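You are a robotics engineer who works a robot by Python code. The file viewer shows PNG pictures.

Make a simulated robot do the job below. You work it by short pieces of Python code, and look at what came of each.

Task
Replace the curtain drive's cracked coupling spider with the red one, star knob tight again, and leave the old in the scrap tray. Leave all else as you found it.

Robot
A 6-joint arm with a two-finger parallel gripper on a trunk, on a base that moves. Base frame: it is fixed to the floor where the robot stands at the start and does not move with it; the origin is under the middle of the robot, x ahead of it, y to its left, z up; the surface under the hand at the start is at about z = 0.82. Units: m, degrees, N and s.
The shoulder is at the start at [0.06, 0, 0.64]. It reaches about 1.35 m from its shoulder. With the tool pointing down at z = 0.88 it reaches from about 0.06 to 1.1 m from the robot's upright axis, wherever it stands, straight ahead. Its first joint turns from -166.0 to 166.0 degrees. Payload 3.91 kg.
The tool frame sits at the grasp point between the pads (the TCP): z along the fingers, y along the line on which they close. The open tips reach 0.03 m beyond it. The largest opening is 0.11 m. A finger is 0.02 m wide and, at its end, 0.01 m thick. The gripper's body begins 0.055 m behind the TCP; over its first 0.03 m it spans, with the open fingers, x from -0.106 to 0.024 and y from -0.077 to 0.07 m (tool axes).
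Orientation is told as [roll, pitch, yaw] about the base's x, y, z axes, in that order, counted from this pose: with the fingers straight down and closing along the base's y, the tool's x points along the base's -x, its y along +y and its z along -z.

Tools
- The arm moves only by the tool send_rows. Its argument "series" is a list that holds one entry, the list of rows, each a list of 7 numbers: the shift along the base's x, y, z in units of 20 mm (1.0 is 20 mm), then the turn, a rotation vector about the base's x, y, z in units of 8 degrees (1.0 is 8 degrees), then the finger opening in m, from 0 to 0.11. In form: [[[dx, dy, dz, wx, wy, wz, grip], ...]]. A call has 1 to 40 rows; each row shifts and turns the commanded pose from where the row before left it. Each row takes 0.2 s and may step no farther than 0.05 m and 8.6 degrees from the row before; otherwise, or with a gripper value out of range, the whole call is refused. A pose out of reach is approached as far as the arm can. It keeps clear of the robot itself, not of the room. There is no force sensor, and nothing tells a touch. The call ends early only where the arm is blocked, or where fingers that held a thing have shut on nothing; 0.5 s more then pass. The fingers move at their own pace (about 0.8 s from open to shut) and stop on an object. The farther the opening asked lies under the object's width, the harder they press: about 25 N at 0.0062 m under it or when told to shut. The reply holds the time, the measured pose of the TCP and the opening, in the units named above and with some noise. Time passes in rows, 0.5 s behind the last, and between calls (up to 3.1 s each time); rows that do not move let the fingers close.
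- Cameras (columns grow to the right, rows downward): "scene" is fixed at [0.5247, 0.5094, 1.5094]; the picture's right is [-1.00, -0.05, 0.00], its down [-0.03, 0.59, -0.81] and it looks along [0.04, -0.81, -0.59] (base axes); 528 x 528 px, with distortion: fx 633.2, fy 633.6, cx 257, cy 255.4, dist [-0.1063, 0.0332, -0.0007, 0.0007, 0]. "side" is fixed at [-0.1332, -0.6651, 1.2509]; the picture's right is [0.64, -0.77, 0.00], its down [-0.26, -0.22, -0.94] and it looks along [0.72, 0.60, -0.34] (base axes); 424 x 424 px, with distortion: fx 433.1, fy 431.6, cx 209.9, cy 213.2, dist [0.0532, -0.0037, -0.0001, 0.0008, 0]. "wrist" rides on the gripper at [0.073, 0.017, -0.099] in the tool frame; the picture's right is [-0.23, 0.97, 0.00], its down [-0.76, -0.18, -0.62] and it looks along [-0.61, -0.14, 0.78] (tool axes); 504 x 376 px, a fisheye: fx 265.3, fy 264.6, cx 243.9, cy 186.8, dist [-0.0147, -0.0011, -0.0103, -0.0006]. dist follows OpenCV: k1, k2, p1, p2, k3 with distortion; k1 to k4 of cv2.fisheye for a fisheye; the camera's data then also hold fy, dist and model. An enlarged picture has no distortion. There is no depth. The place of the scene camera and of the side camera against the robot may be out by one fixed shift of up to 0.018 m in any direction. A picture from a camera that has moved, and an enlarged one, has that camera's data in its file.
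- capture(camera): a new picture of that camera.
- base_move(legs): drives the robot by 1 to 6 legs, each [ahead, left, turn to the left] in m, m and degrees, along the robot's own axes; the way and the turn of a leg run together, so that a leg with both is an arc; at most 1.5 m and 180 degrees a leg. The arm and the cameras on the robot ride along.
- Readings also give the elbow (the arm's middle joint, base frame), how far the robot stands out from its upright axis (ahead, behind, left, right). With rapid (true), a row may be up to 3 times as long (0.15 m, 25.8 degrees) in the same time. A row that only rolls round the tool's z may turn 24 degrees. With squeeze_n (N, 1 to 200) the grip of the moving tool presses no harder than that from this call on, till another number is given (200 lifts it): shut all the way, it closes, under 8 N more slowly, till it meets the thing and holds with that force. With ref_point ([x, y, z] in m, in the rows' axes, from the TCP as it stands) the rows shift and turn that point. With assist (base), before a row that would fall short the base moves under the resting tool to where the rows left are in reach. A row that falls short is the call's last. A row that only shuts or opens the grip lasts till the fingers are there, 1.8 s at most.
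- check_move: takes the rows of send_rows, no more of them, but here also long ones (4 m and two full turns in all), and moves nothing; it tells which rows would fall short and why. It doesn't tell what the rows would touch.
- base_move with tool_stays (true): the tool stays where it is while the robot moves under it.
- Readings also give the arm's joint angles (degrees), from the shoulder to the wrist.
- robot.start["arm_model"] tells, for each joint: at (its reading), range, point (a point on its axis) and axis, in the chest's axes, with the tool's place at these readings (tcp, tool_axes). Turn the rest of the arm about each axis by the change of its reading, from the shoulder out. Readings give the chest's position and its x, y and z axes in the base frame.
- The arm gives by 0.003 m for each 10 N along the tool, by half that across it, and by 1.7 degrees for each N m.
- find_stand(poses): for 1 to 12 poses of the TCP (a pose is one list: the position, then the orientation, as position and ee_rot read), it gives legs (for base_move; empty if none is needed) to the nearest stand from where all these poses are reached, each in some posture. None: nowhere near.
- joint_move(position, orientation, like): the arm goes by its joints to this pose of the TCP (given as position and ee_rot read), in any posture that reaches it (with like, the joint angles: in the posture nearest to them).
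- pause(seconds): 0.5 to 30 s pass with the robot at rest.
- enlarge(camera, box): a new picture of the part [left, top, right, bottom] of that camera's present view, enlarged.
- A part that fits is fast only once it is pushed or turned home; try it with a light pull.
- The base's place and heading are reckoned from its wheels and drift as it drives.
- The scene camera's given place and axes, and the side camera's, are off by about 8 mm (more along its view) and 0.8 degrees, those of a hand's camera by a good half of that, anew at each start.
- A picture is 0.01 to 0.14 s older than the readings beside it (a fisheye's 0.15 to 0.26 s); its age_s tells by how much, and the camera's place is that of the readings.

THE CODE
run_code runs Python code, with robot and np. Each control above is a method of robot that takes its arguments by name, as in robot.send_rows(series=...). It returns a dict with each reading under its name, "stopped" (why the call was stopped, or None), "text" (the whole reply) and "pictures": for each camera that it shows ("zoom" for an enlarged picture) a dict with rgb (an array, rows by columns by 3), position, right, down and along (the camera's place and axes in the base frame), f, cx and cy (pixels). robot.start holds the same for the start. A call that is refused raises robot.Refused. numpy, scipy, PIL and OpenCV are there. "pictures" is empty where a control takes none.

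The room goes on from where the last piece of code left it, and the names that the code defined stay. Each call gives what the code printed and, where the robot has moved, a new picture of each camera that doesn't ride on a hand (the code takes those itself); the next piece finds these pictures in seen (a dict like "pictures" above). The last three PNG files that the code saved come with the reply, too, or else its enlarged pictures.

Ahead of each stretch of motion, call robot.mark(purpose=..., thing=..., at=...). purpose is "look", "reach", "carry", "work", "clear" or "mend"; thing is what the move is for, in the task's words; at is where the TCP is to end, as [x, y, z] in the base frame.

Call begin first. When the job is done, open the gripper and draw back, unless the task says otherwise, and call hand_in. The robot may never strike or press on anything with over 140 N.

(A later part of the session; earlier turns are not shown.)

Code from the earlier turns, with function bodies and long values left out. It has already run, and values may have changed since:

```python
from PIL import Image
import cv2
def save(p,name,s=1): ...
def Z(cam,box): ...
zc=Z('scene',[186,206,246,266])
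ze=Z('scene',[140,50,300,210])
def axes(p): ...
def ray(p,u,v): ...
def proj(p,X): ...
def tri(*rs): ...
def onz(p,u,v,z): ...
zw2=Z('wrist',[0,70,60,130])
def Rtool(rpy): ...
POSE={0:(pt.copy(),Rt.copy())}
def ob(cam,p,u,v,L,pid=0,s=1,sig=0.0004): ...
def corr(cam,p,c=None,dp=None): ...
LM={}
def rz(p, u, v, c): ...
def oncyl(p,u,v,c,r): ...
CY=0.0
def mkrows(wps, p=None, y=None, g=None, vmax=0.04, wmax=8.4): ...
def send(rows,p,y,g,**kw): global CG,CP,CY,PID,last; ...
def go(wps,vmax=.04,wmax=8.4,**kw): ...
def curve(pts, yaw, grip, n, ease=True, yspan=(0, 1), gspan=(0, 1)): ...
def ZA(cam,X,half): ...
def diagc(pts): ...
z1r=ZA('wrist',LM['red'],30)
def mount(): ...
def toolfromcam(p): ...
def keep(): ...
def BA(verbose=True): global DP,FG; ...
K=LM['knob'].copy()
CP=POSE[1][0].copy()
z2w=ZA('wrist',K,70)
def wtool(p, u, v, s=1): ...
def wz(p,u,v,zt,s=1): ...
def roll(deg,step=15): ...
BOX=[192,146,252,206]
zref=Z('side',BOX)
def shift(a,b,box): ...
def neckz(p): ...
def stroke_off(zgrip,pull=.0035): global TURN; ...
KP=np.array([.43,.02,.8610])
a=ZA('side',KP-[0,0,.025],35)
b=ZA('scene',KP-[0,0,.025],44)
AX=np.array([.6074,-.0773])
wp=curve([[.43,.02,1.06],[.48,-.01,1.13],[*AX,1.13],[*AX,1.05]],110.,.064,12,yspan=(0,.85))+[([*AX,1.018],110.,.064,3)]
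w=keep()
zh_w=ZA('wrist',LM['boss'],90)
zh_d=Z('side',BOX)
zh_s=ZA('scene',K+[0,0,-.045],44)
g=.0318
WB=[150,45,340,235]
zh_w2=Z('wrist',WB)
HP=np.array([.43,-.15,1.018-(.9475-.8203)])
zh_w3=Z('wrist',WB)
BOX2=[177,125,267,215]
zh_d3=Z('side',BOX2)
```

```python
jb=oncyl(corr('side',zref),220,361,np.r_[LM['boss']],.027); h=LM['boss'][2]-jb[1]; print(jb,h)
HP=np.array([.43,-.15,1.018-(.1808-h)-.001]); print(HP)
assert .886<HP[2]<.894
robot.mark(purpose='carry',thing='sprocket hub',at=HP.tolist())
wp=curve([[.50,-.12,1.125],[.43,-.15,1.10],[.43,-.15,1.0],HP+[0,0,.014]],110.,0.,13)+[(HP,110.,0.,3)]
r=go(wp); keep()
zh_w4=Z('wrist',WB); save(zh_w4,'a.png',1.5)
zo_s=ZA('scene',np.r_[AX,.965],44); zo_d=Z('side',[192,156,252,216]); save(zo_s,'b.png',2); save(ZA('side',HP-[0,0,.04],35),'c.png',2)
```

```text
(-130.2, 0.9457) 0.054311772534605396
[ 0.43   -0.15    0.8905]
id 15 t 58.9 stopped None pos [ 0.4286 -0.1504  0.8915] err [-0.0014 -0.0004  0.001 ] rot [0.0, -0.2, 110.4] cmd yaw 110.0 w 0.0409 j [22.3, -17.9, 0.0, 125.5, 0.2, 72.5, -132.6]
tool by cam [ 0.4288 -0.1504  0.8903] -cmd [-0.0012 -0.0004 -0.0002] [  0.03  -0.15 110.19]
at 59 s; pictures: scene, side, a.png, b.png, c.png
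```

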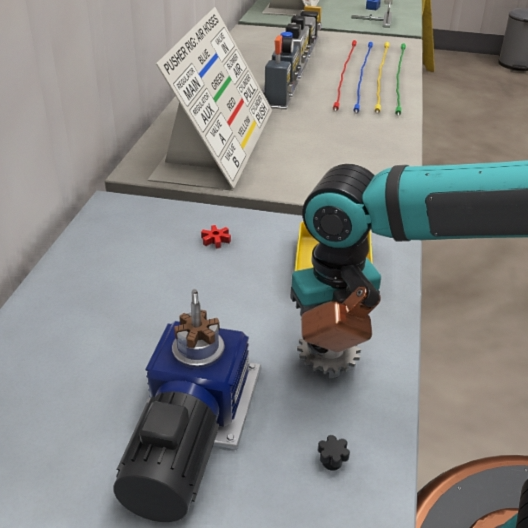

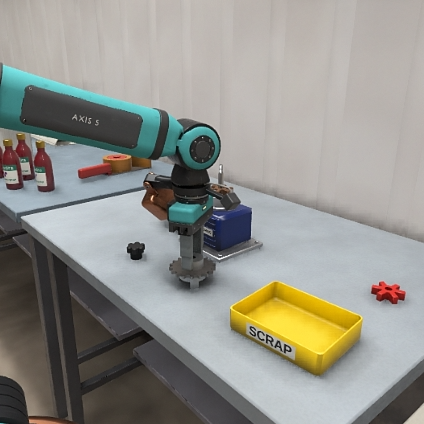

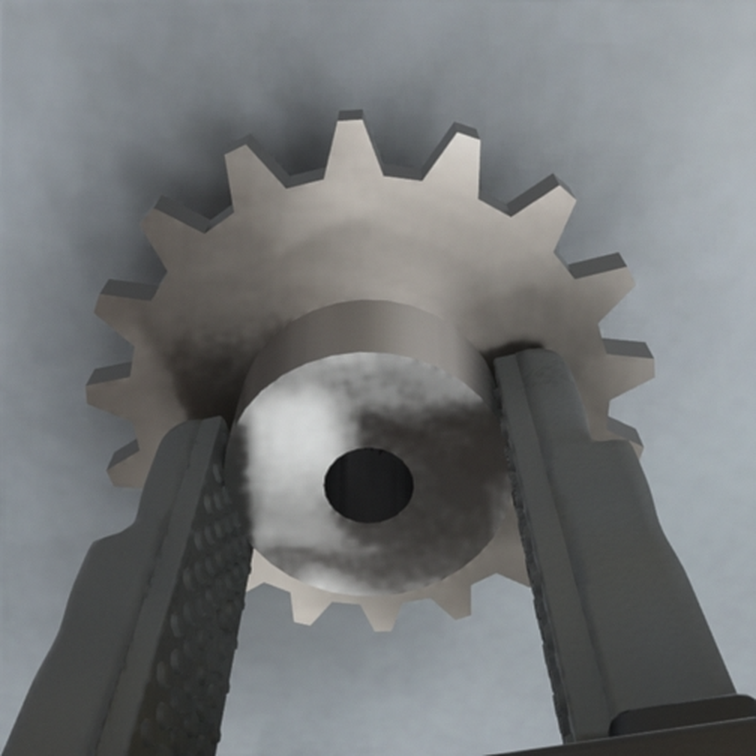

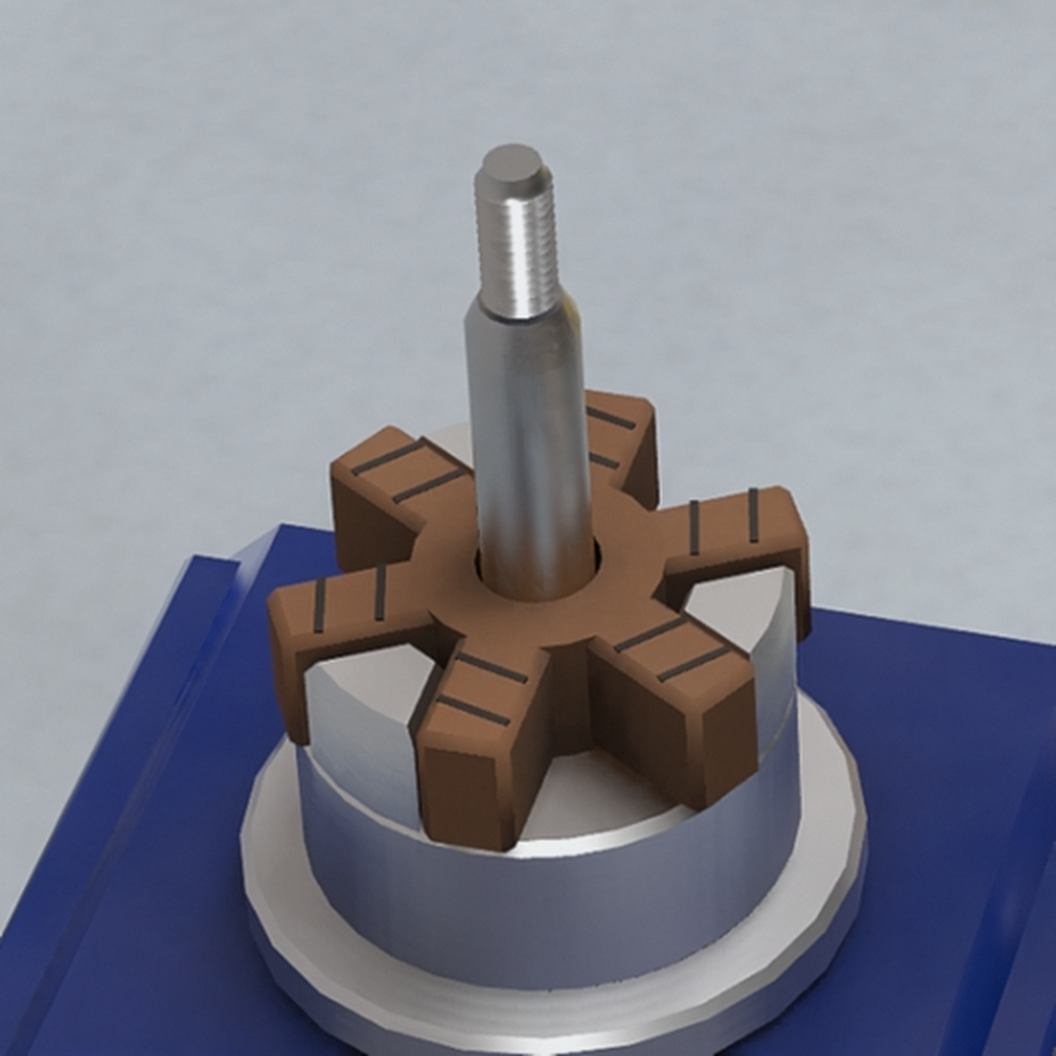

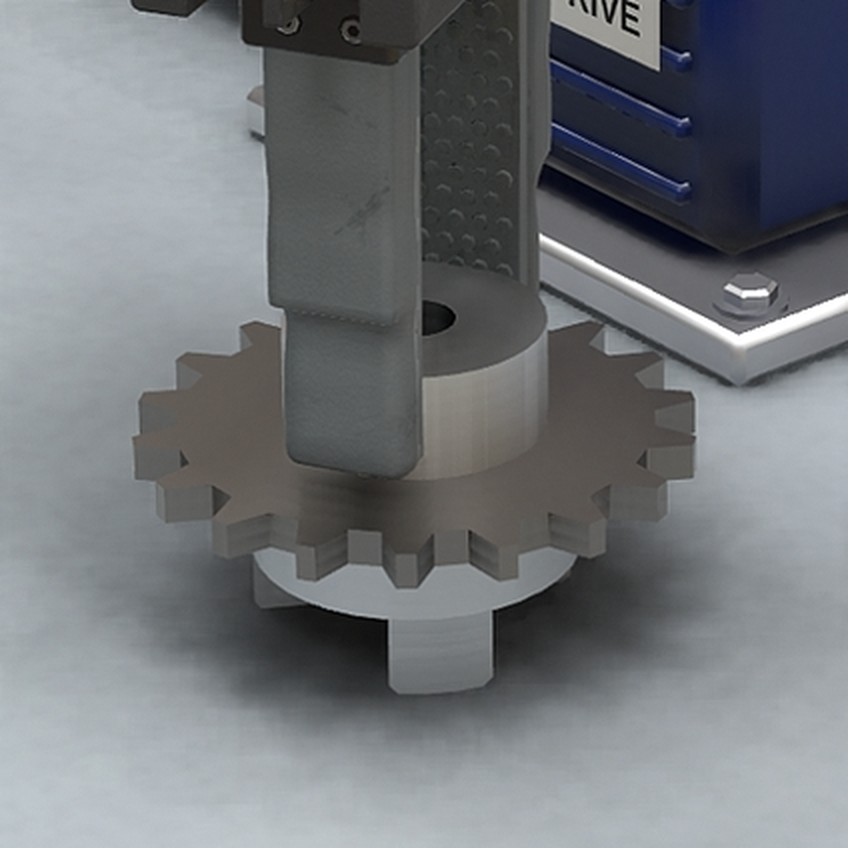

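```python
cs=corr('scene',zo_s); B=LM['boss']
zt=rz(cs,538/2-.25,556/2-.25,B); print('spider top',zt)
C0=onz(cs,538/2-.25,556/2-.25,zt[1])
def legang(p,pairs,z,s=2):
    out=[]
    for a,b in pairs:
        A=onz(p,(a[0]+.5)/s-.5,(a[1]+.5)/s-.5,z);B_=onz(p,(b[0]+.5)/s-.5,(b[1]+.5)/s-.5,z); d=A-B_
        out.append((round(np.degrees(np.arctan2(d[1],d[0]))%60,2),round(np.linalg.norm(d),4),((A+B_)/2).round(4)))
    return out
for o in legang(cs,[((277,618),(793,510)),((464,742),(620,394)),((724,678),(362,445))],zt[1]): print(o)
print('spider bottom',oncyl(cs,465/2,847/2,B,.029))
robot.mark(purpose='clear',thing='sprocket hub',at=(HP+[0,0,.04]).tolist())
r=go([(CP.copy(),CY,.062,1),(CP+[0,0,.012],CY,.062,1),(CP+[0,0,.04],CY,.062,1)])
robot.mark(purpose='reach',thing='cracked coupling spider',at=[*map(float,AX),.978])
AX=np.array([.6074,-.0776])
wp=curve([[.43,-.15,1.06],[.48,-.13,1.12],[*AX,1.13],[*AX,1.02]],110.,.078,12)+[([*AX,.978],110.,.078,3)]
for w_ in wp: print(np.array(w_[0]),round(w_[1]))
r=go(wp); w=keep()
zs_w=Z('wrist',WB); zs_d=Z('side',[192,166,252,226]); zs_s=ZA('scene',np.r_[AX,.965],44); save(zs_w,'a.png',2); save(zs_d,'b.png',2); save(zs_s,'c.png',2)
```

```text
spider top (0.0001, 0.96)
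(np.float64(20.51), np.float64(0.0565), array([ 0.6073, -0.0772,  0.96  ]))
(np.float64(19.61), np.float64(0.056), array([ 0.6065, -0.0772,  0.96  ]))
(np.float64(21.4), np.float64(0.0549), array([ 0.6071, -0.0778,  0.96  ]))
spider bottom (80.3, 0.9446)
id 16 t 60.2 stopped None pos [ 0.4292 -0.1501  0.9304] err [-0.0008 -0.0001 -0.0001] rot [0.1, -0.2, 110.4] cmd yaw 110.0 w 0.0622 j [22.2, -18.6, 0.0, 121.9, 0.2, 76.8, -132.5]
[ 0.4303 -0.1499  0.9451] 110
[ 0.4318 -0.1493  0.9675] 110
[ 0.4363 -0.1475  0.9958] 110
[ 0.4462 -0.1435  1.0275] 110
[ 0.4643 -0.1361  1.0583] 110
[ 0.4913 -0.1251  1.0827] 110
[ 0.5244 -0.1116  1.0955] 110
[ 0.5581 -0.0978  1.0943] 110
[ 0.5854 -0.0866  1.0792] 110
[ 0.6009 -0.0803  1.0561] 110
[ 0.6065 -0.078   1.0346] 110
[ 0.6074 -0.0776  1.02  ] 110
[ 0.6074 -0.0776  0.978 ] 110
id 17 t 63.7 stopped None pos [ 0.6069 -0.0776  0.9768] err [-0.0005  0.     -0.0012] rot [0.4, 0.0, 110.2] cmd yaw 110.0 w 0.0783 j [8.0, -4.2, 0.0, 104.3, -0.2, 80.0, -118.2]
tool by cam [ 0.6064 -0.0783  0.9767] -cmd [-0.001  -0.0007 -0.0013] [  0.21   0.17 110.29]
at 64 s; pictures: scene, side, a.png, b.png, c.png
```

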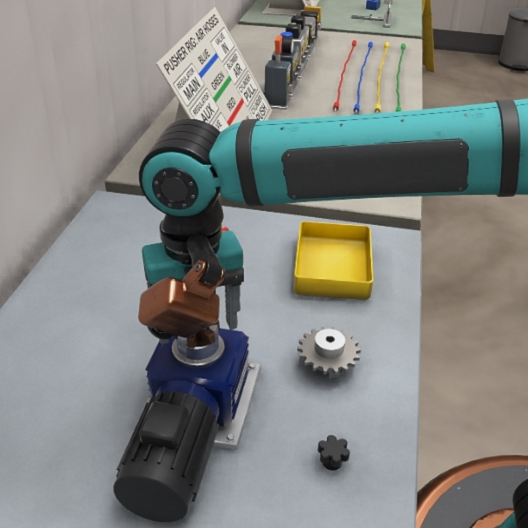

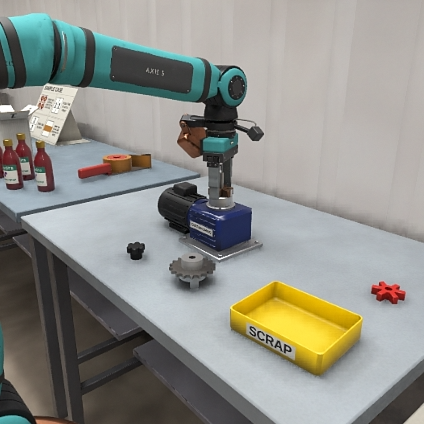

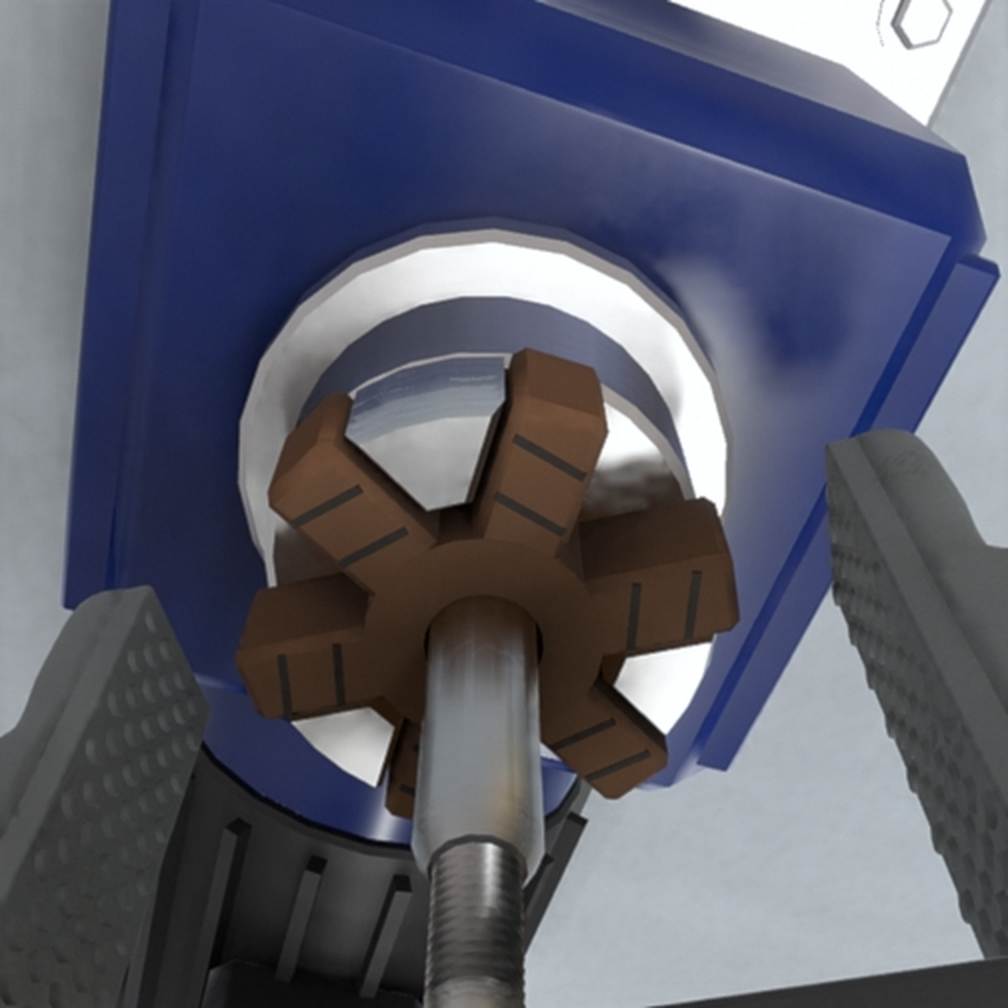

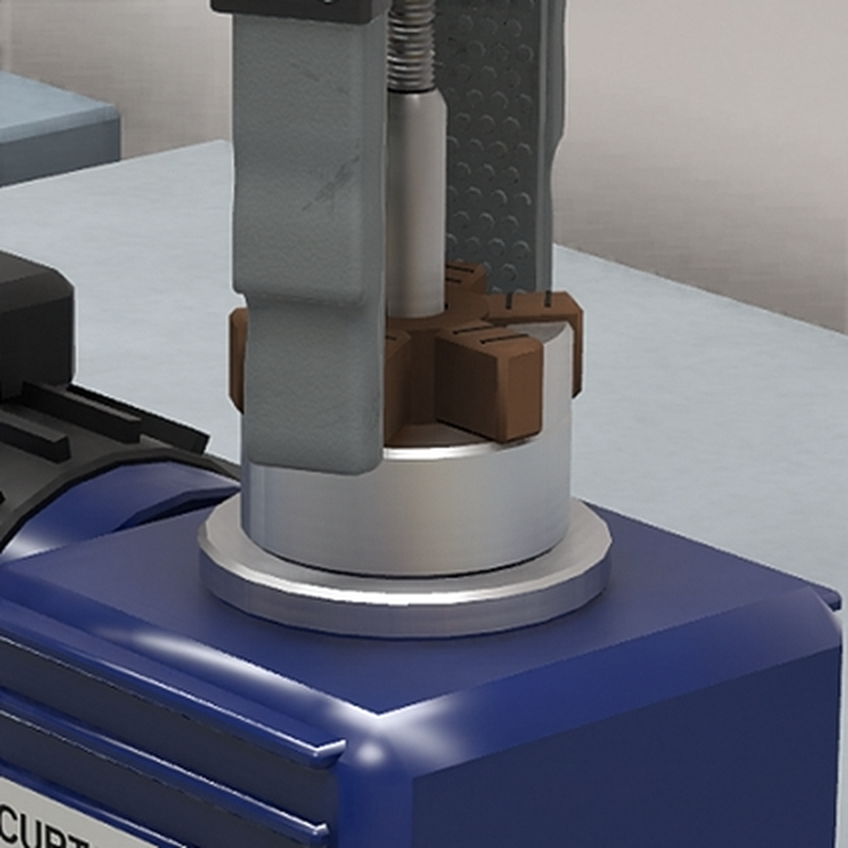

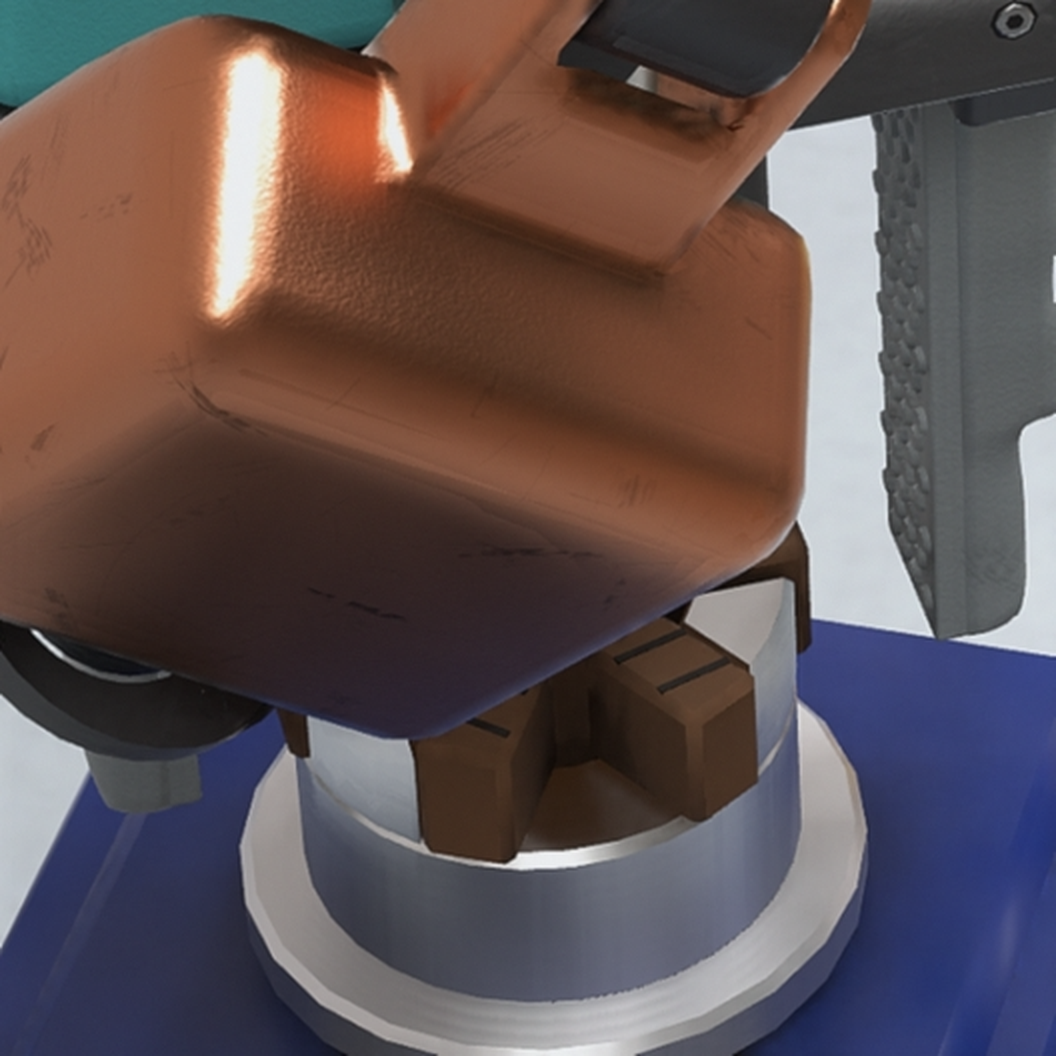

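```python
ob('wrist',zs_w,924,18,'bA',17,2,.0005)
g=.039
ob('wrist',zs_w,151,584,('tool',[.01,-g,.03]),17,2,.0003); ob('wrist',zs_w,211,714,('tool',[-.01,-g,.03]),17,2,.0003); ob('wrist',zs_w,824,444,('tool',[.01,g,.03]),17,2,.0003)
ob('scene',zs_s,936,640,('tool',[-.01,g,.03]),17,2,.0003); ob('scene',zs_s,203,801,('tool',[-.01,-g,.03]),17,2,.0003)
for a_,b_ in [((284,688),(692,605)),((327,506),(617,766))]:
    A=wz(zs_w,*a_,.017,2);B_=wz(zs_w,*b_,.017,2); d=B_-A; print((A+B_)/2,np.degrees(np.arctan2(d[1],d[0])))
SG=CP.copy()
r=go([(CP.copy(),CY,0.,1)]); keep()
zs_w2=Z('wrist',WB); BOX3=[192,166,252,226]; zs_d2=Z('side',BOX3)
TR=np.mean([LM[k] for k in ('t1','t2','t3','t4')],0); print(TR)
TP=np.array([TR[0],TR[1],.858])
robot.mark(purpose='carry',thing='cracked coupling spider',at=TP.tolist())
r=go([(CP+[0,0,.005],CY,0.,1),(CP+[0,0,.021],CY,0.,2),(CP+[0,0,.085],CY,0.,4)]); keep()
zs_w3=Z('wrist',WB); zs_d3=Z('side',BOX2)
save(zs_w2,'a.png',2); save(zs_w3,'b.png',2); save(zs_d3,'c.png',2)
```

```text
[-0.0001 -0.0009  0.017 ] 89.26693988037225
[ 0.     -0.0008  0.017 ] 149.95497876748317
id 18 t 65.1 stopped None pos [ 0.6069 -0.0775  0.9771] err [-0.0005  0.0001 -0.0009] rot [0.0, 0.0, 110.1] cmd yaw 110.0 w 0.0557 j [8.1, -4.3, 0.0, 104.3, -0.1, 79.8, -118.2]
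tool by cam [ 0.6058 -0.0786  0.9779] -cmd [-0.0016 -0.001  -0.0001] [  0.     0.09 110.18]
[ 0.4065 -0.3906  0.8578]
id 19 t 67.1 stopped None pos [ 0.6066 -0.0778  1.0614] err [-0.0008 -0.0002 -0.0016] rot [0.0, 0.0, 110.1] cmd yaw 110.0 w 0.0557 j [8.1, -4.4, 0.0, 95.6, -0.1, 88.6, -118.2]
tool by cam [ 0.6067 -0.0771  1.0614] -cmd [-0.0007  0.0005 -0.0016] [ -0.01   0.13 110.14]
at 67 s; pictures: scene, side, a.png, b.png, c.png
```

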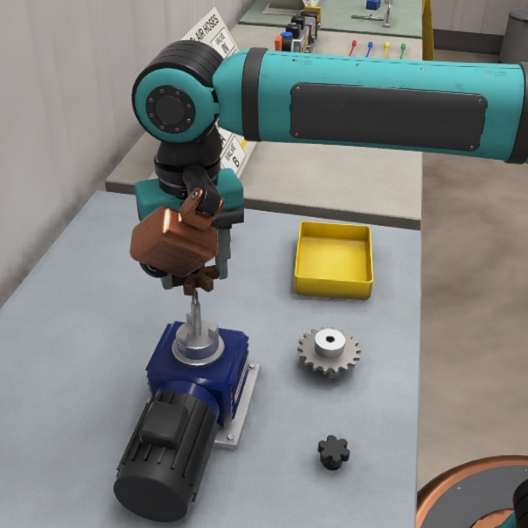

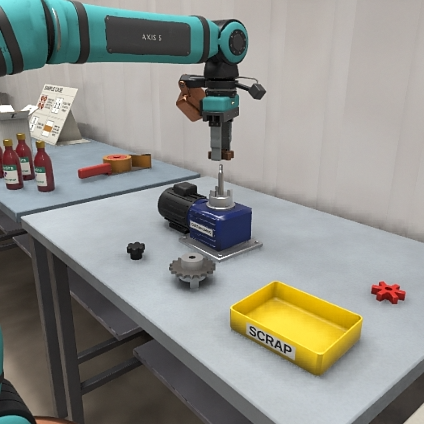

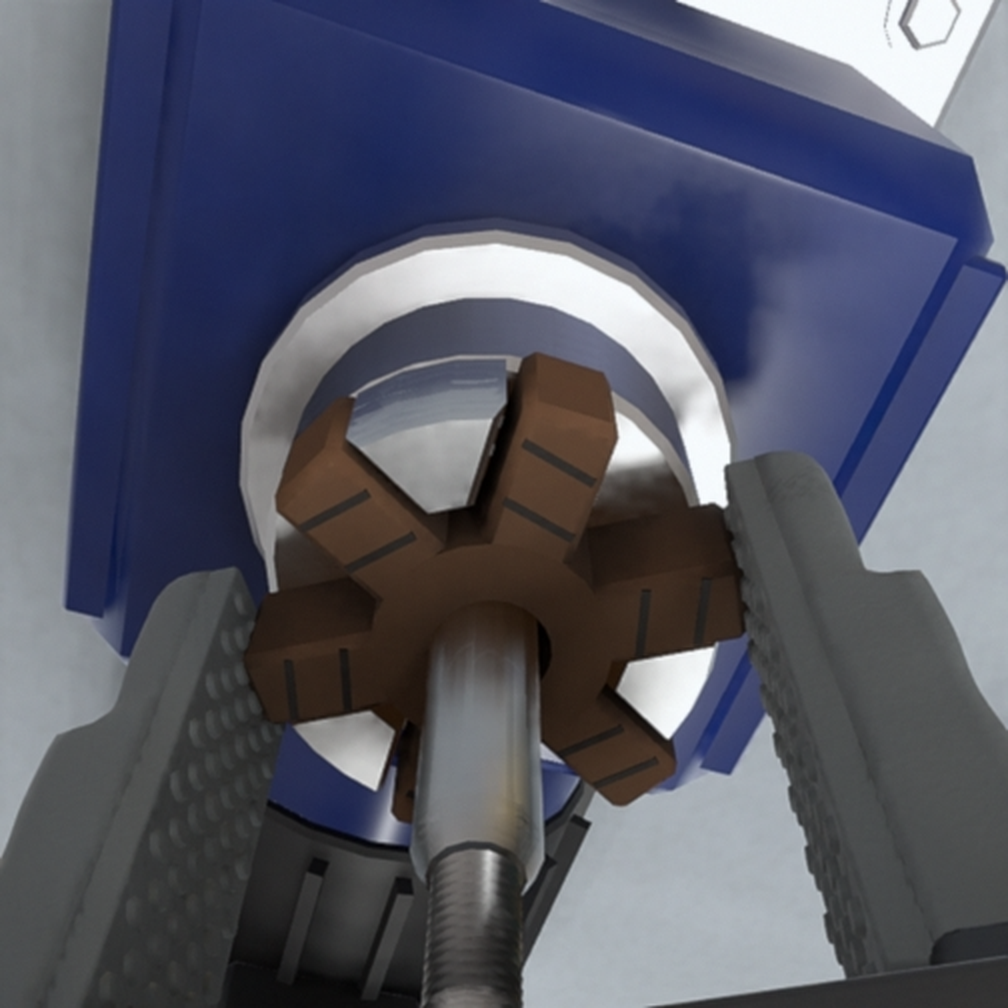

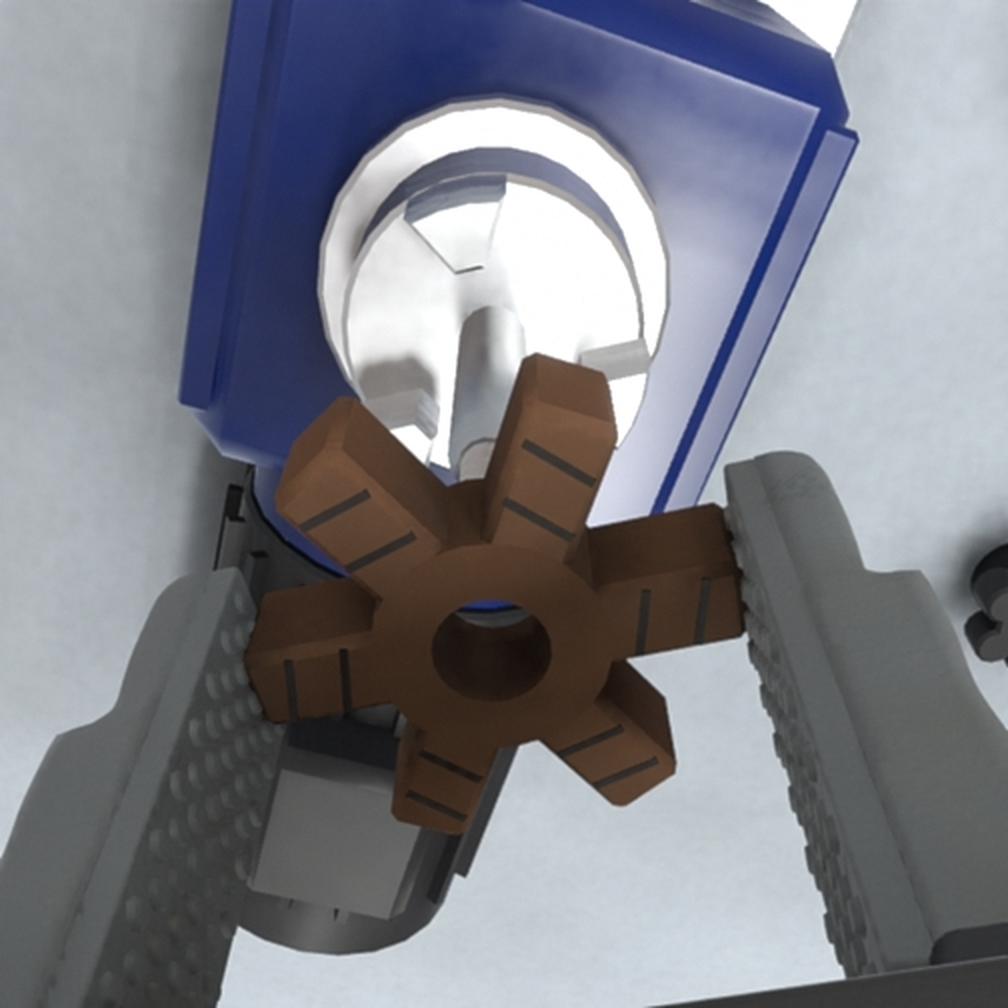

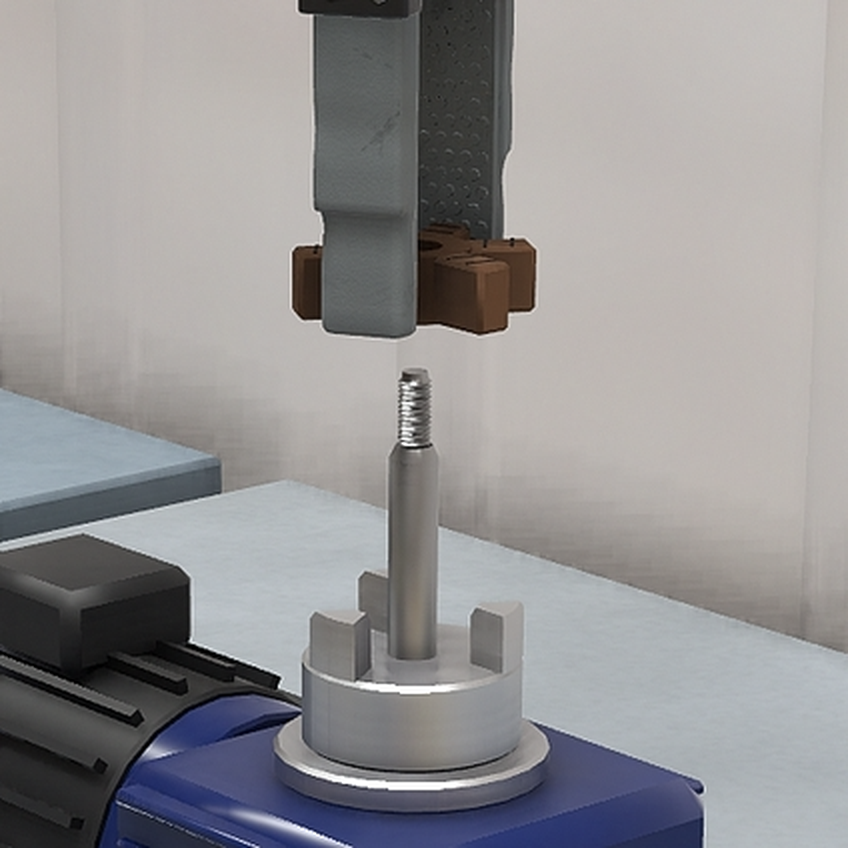

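```python
TP=np.array([TR[0],TR[1],.8555])
robot.mark(purpose='carry',thing='cracked coupling spider',at=TP.tolist())
wp=curve([[.53,-.20,1.085],[TP[0],TP[1],1.06],[TP[0],TP[1],.96],TP+[0,0,.014]],86.,0.,14,yspan=(0,.8))+[(TP,86.,0.,3)]
r=go(wp); w=keep()
a=Z('wrist',WB); save(a,'a.png',1.5); save(w,'b.png',2)
zl_s=ZA('scene',np.r_[AX,.965],44); save(zl_s,'c.png',2)
```

```text
id 20 t 70.7 stopped None pos [ 0.4063 -0.3905  0.8559] err [-0.0002  0.0001  0.0004] rot [0.0, 0.0, 86.3] cmd yaw 86.0 w 0.0557 j [48.6, -4.7, 0.0, 117.7, 0.1, 66.9, -134.8]
tool by cam [ 0.4062 -0.3902  0.855 ] -cmd [-0.0003  0.0004 -0.0005] [-0.03  0.01 86.19]
at 71 s; pictures: scene, side, a.png, b.png, c.png
```

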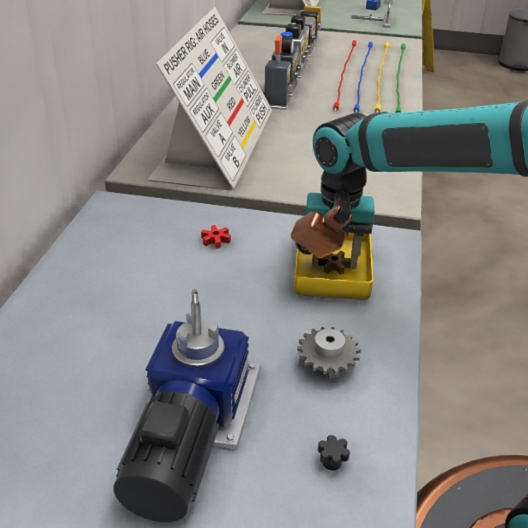

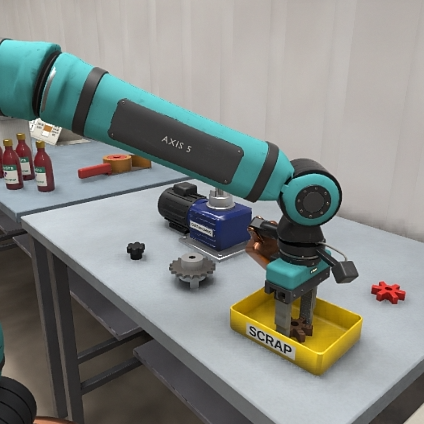

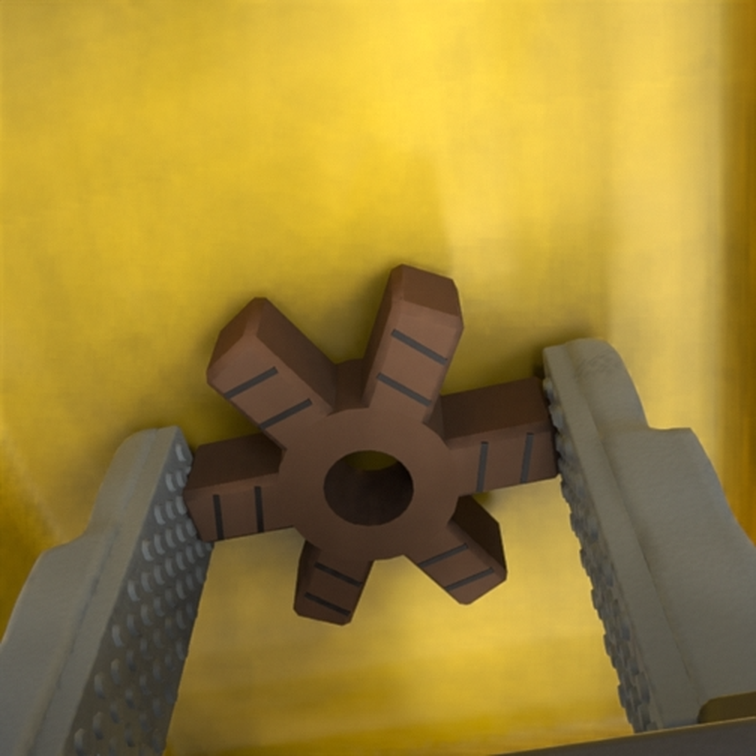

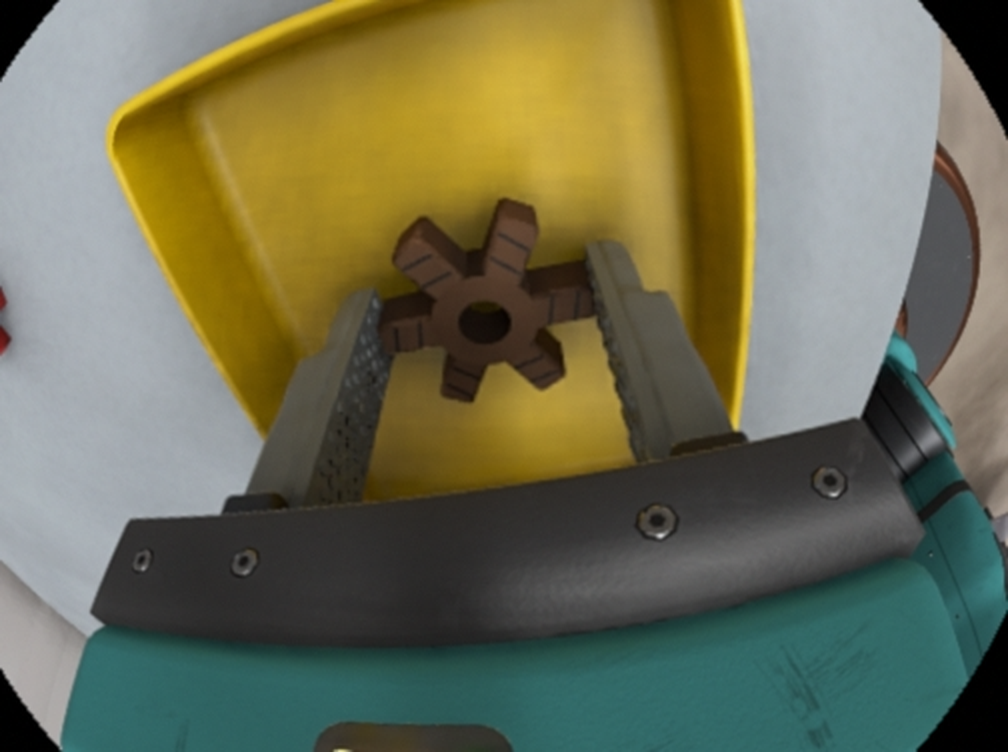

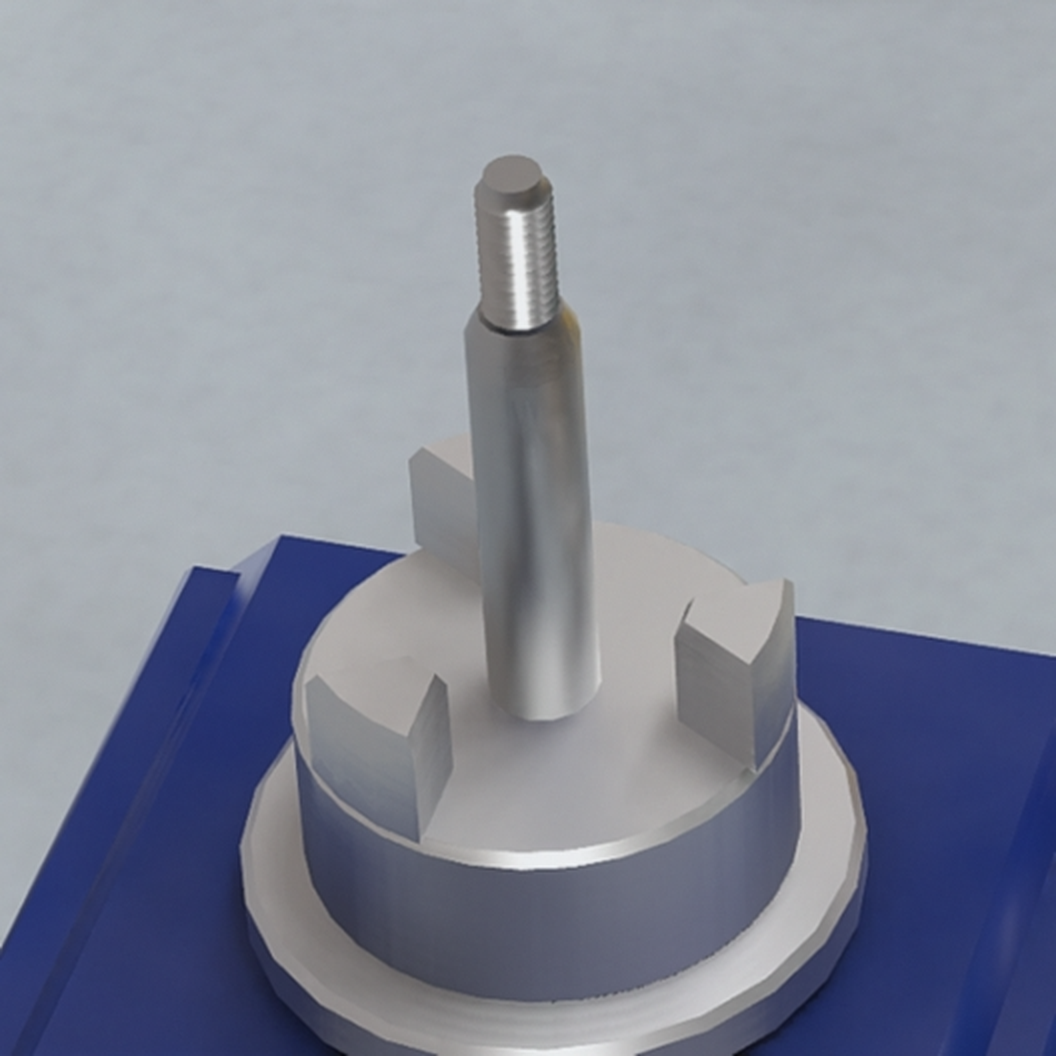

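```python
ob('wrist',w,113,128,'t1',20,2,.001)
BA()
cze=corr('scene',ze)
print('card corner',tri(ray(cze,308,459),ray(corr('wrist',z1r),940/2,716/2),ray(corr('wrist',zw2),30,313)))
Xc=tri(ray(cze,308,459),ray(corr('wrist',z1r),940/2,716/2),ray(corr('wrist',zw2),30,313))[0]
print('card foot',onz(cze,31,430,Xc[2]))
czc=corr('scene',zc)
for o in legang(czc,[((241,169),(282,312)),((364,191),(163,289)),((385,258),(141,214))],LM['red'][2],1): print(o)
```

```text
scene [ 0.0134  0.0041 -0.0028] [-0.2156  0.6039 -0.1689]
side [-0.0058  0.0079 -0.0067] [ 0.0492  0.4591 -0.0154]
wrist [ 0.0017 -0.0007  0.0038] [-0.1998 -0.3876 -0.2249]
finger [-0.0003  0.     -0.     -0.0003  0.001  -0.0001]
{0: array([ 0.0001, -0.    , -0.0001]), 1: array([-0.    , -0.0002, -0.0007]), 2: array([-0.0001, -0.    ,  0.0001]), 12: array([-0.0001,  0.0003,  0.0005]), 17: array([0.0001, 0.0002, 0.0002]), 20: array([ 0.0001, -0.0002,  0.0001])}
bA [ 0.5388 -0.1318  0.8321] [0.0006 0.0005 0.0009]
bB [ 0.5611 -0.0029  0.8319] [0.0007 0.0006 0.001 ]
bC [ 0.6532 -0.1524  0.8317] [0.0006 0.0005 0.0011]
boss [ 0.6073 -0.0783  0.9999] [0.0004 0.0004 0.0008]
knob [ 0.6066 -0.0776  1.0302] [0.0003 0.0003 0.0007]
red [ 0.6226 -0.4658  0.8341] [0.0009 0.0011 0.0011]
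stud [ 0.6074 -0.0783  1.0143] [0.0003 0.0004 0.0008]
t1 [ 0.4622 -0.4745  0.8573] [0.001  0.001  0.0012]
t2 [ 0.3387 -0.4666  0.8575] [0.0014 0.0014 0.0014]
t3 [ 0.3506 -0.3038  0.8578] [0.0013 0.0013 0.0013]
t4 [ 0.4735 -0.3129  0.8574] [0.001  0.0011 0.0012]
rms 0.4401720239905981
card corner (array([ 0.6034, -0.6526,  0.8206]), [0.0005, 0.0007, 0.0011])
card foot [ 0.7918 -0.6805  0.8206]
(np.float64(44.47), np.float64(0.0552), array([ 0.6228, -0.4647,  0.8341]))
(np.float64(44.8), np.float64(0.0556), array([ 0.622 , -0.4647,  0.8341]))
(np.float64(45.54), np.float64(0.0554), array([ 0.6227, -0.466 ,  0.8341]))
at 71 s; pictures: none, as the robot has not moved
```

```python
robot.mark(purpose='clear',thing='cracked coupling spider',at=(TP+[0,0,.045]).tolist())
r=go([(CP.copy(),CY,.072,1),(CP+[0,0,.015],CY,.072,1),(CP+[0,0,.045],CY,.072,1)])
RD=LM['red'].copy()
robot.mark(purpose='reach',thing='red spider',at=[float(RD[0]),float(RD[1]),.853])
wp=curve([[TP[0],TP[1],.975],[RD[0],RD[1],.975],[RD[0]+.0003,RD[1]+.0003,.878]],74.8,.078,10,yspan=(.1,.9))
r=go(wp); w=keep()
zr_w=Z('wrist',WB); save(zr_w,'a.png',2); zr_d=ZA('side',RD+[0,0,.01],36); save(zr_d,'b.png',2)
```

```text
id 21 t 72.1 stopped None pos [ 0.4055 -0.393   0.8991] err [-0.001  -0.0024 -0.0014] rot [0.0, 0.0, 86.3] cmd yaw 86.0 w 0.0718 j [48.6, -5.8, 0.0, 114.1, 0.1, 71.6, -134.8]
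id 22 t 75.2 stopped None pos [ 0.6228 -0.4656  0.8773] err [-0.0001 -0.0001 -0.0007] rot [0.0, 0.2, 75.1] cmd yaw 74.8 w 0.078 j [39.6, 14.1, 0.0, 93.1, -0.1, 72.4, -114.7]
tool by cam [ 0.6233 -0.4651  0.8761] -cmd [ 0.0005  0.0004 -0.0019] [-0.    0.07 75.09]
at 75 s; pictures: scene, side, a.png, b.png
```

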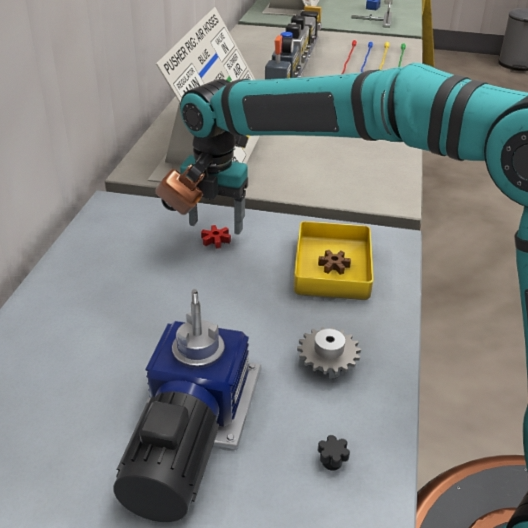

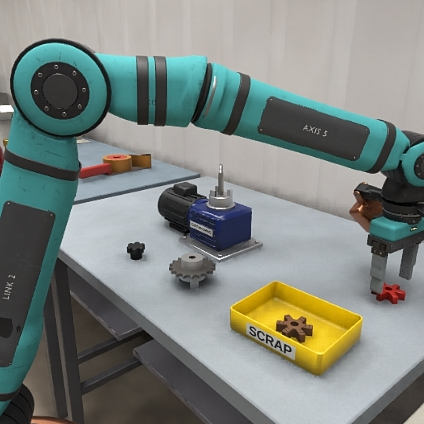

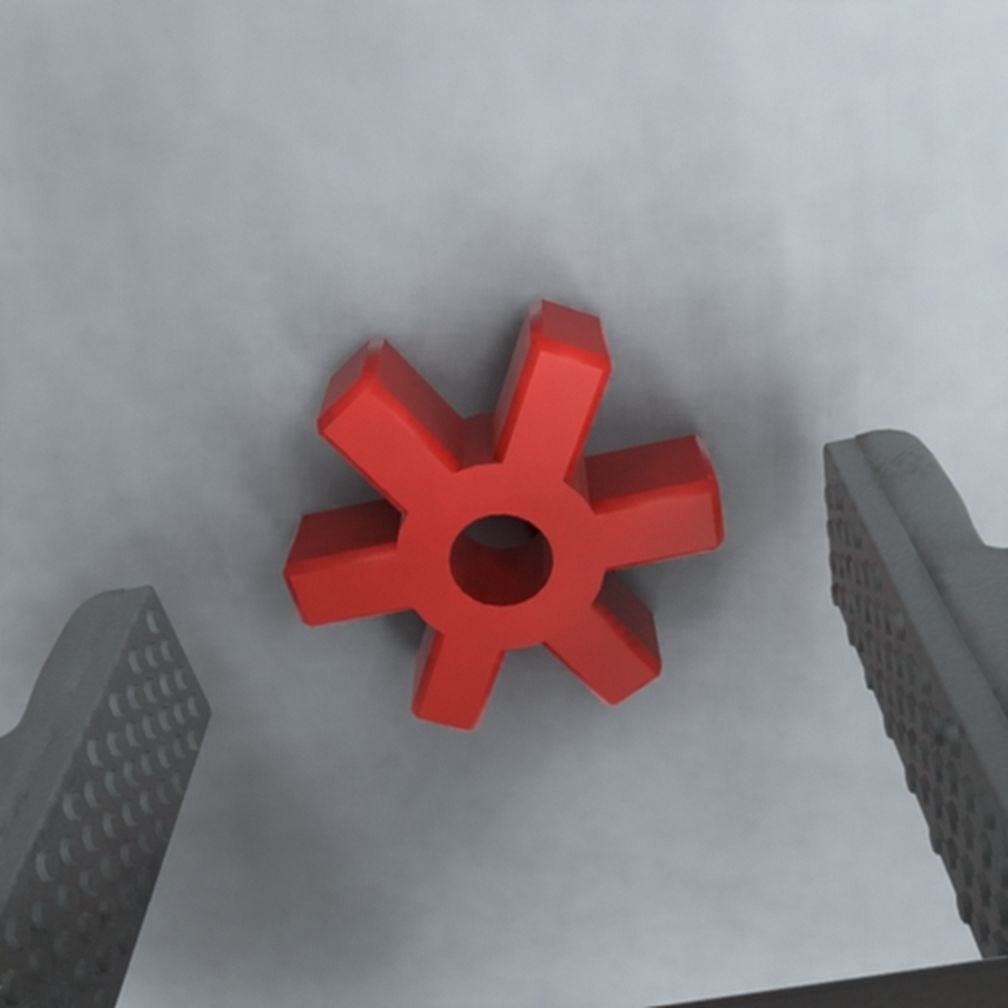

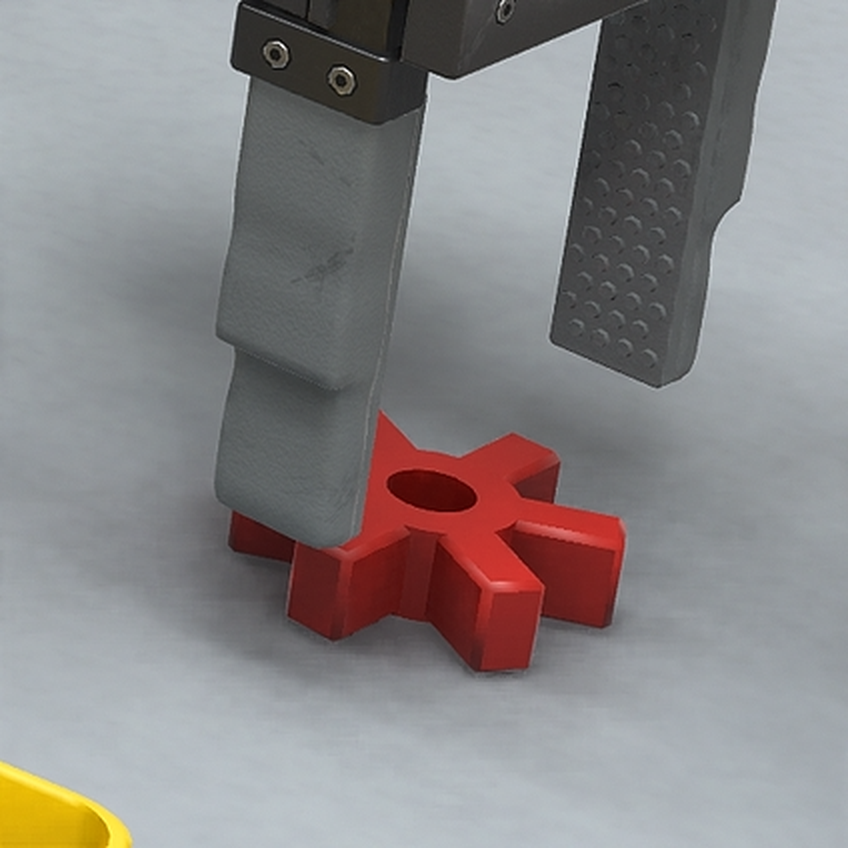

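```python
g=.039
ob('wrist',zr_w,501,561,'red',22,2,.0002)
ob('side',zr_d,548,342,('tool',[-.01,-g,.03]),22,2,.0003); ob('side',zr_d,660,389,('tool',[.01,-g,.03]),22,2,.0003)
BA()
p22=POSE[22][0]+DP[22][0][:3]; print(p22, LM['red']-p22)
zt=p22[2]-LM['red'][2]
print('red in tool',wz(zr_w,501,561,zt,2),'old in tool',wz(zs_w3,492,651,.017,2))
for a_,b_ in [((295,598),(721,510)),((344,400),(637,690)),((574,352),(443,723))]:
    A=wz(zr_w,*a_,zt,2);B_=wz(zr_w,*b_,zt,2); d=B_-A; print((A+B_)/2,np.degrees(np.arctan2(d[1],d[0])),np.linalg.norm(d))
```

```text
scene [0.0138 0.0046 0.002 ] [-0.1943  0.5228 -0.1678]
side [-0.0025  0.0117  0.0005] [ 0.3317  0.2909 -0.1219]
wrist [ 0.0015 -0.0008  0.0043] [-0.1766 -0.3473 -0.2763]
finger [-0.0001 -0.0001 -0.     -0.0003  0.0008 -0.0001]
{0: array([-0.    ,  0.0001, -0.0003]), 1: array([ 0.    , -0.0002, -0.0008]), 2: array([-0.0001, -0.    ,  0.0001]), 12: array([-0.0001,  0.0004,  0.0006]), 17: array([0.0002, 0.0002, 0.0004]), 20: array([ 0.0002, -0.0001,  0.0002]), 22: array([-0.0002, -0.0003, -0.0002])}
bA [ 0.5396 -0.1317  0.8334] [0.0005 0.0005 0.0008]
bB [ 0.5617 -0.0032  0.8334] [0.0006 0.0006 0.0009]
bC [ 0.6534 -0.1516  0.8335] [0.0005 0.0004 0.0009]
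boss [ 0.6075 -0.0782  1.0002] [0.0004 0.0004 0.0008]
knob [ 0.6068 -0.0774  1.0303] [0.0003 0.0003 0.0007]
red [ 0.6233 -0.463   0.8355] [0.0005 0.0005 0.0008]
stud [ 0.6076 -0.0782  1.0145] [0.0003 0.0004 0.0008]
t1 [ 0.4633 -0.4733  0.8576] [0.0008 0.0008 0.0011]
t2 [ 0.341  -0.4651  0.858 ] [0.0011 0.0013 0.0014]
t3 [ 0.3527 -0.3034  0.8583] [0.0011 0.0013 0.0013]
t4 [ 0.4748 -0.3118  0.8582] [0.0008 0.0009 0.0011]
rms 0.4948712919554868
[ 0.6231 -0.4654  0.876 ] [ 0.0002  0.0024 -0.0404]
red in tool [-0.0024  0.0004  0.0404] old in tool [-0.0006 -0.0001  0.017 ]
[-0.0016  0.0007  0.0404] 89.83190822524635 0.05578946179043275
[-0.0019  0.0007  0.0404] 150.98932341600445 0.05558071077188956
[-0.0019  0.0005  0.0404] -149.5751426071796 0.05527077829583867
at 75 s; pictures: none, as the robot has not moved
```

```python
P=np.array([CP[0],CP[1]+.0019,.8542])
r=go([(P+[0,0,.008],75.1,.075,1),(P,75.1,.071,2),(P,75.1,0.,1)]); keep()
zr_w2=Z('wrist',WB); save(zr_w2,'a.png',2)
def blend(a,b,name,s=2):
    A=np.asarray(a['rgb']).astype(np.uint8);B=np.asarray(b['rgb']).astype(np.uint8)
    A=cv2.resize(A,None,fx=s,fy=s,interpolation=cv2.INTER_CUBIC);B=cv2.resize(B,None,fx=s,fy=s,interpolation=cv2.INTER_CUBIC).copy()
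    E=cv2.Canny(cv2.GaussianBlur(A,(0,0),1.2),25,60); B[E>0]=(0,255,0); Image.fromarray(B).save(name)
blend(zs_w3,zr_w2,'b.png')
```

```text
id 23 t 77.2 stopped None pos [ 0.6216 -0.464   0.8541] err [-0.0013 -0.0004 -0.0001] rot [0.3, 0.0, 75.0] cmd yaw 75.1 w 0.0556 j [39.5, 14.6, 0.0, 94.9, 0.0, 70.5, -114.6]
tool by cam [ 0.6223 -0.4636  0.8532] -cmd [-0.0005 -0.0001 -0.001 ] [ 0.2   0.01 75.15]
at 77 s; pictures: scene, side, a.png, b.png
```

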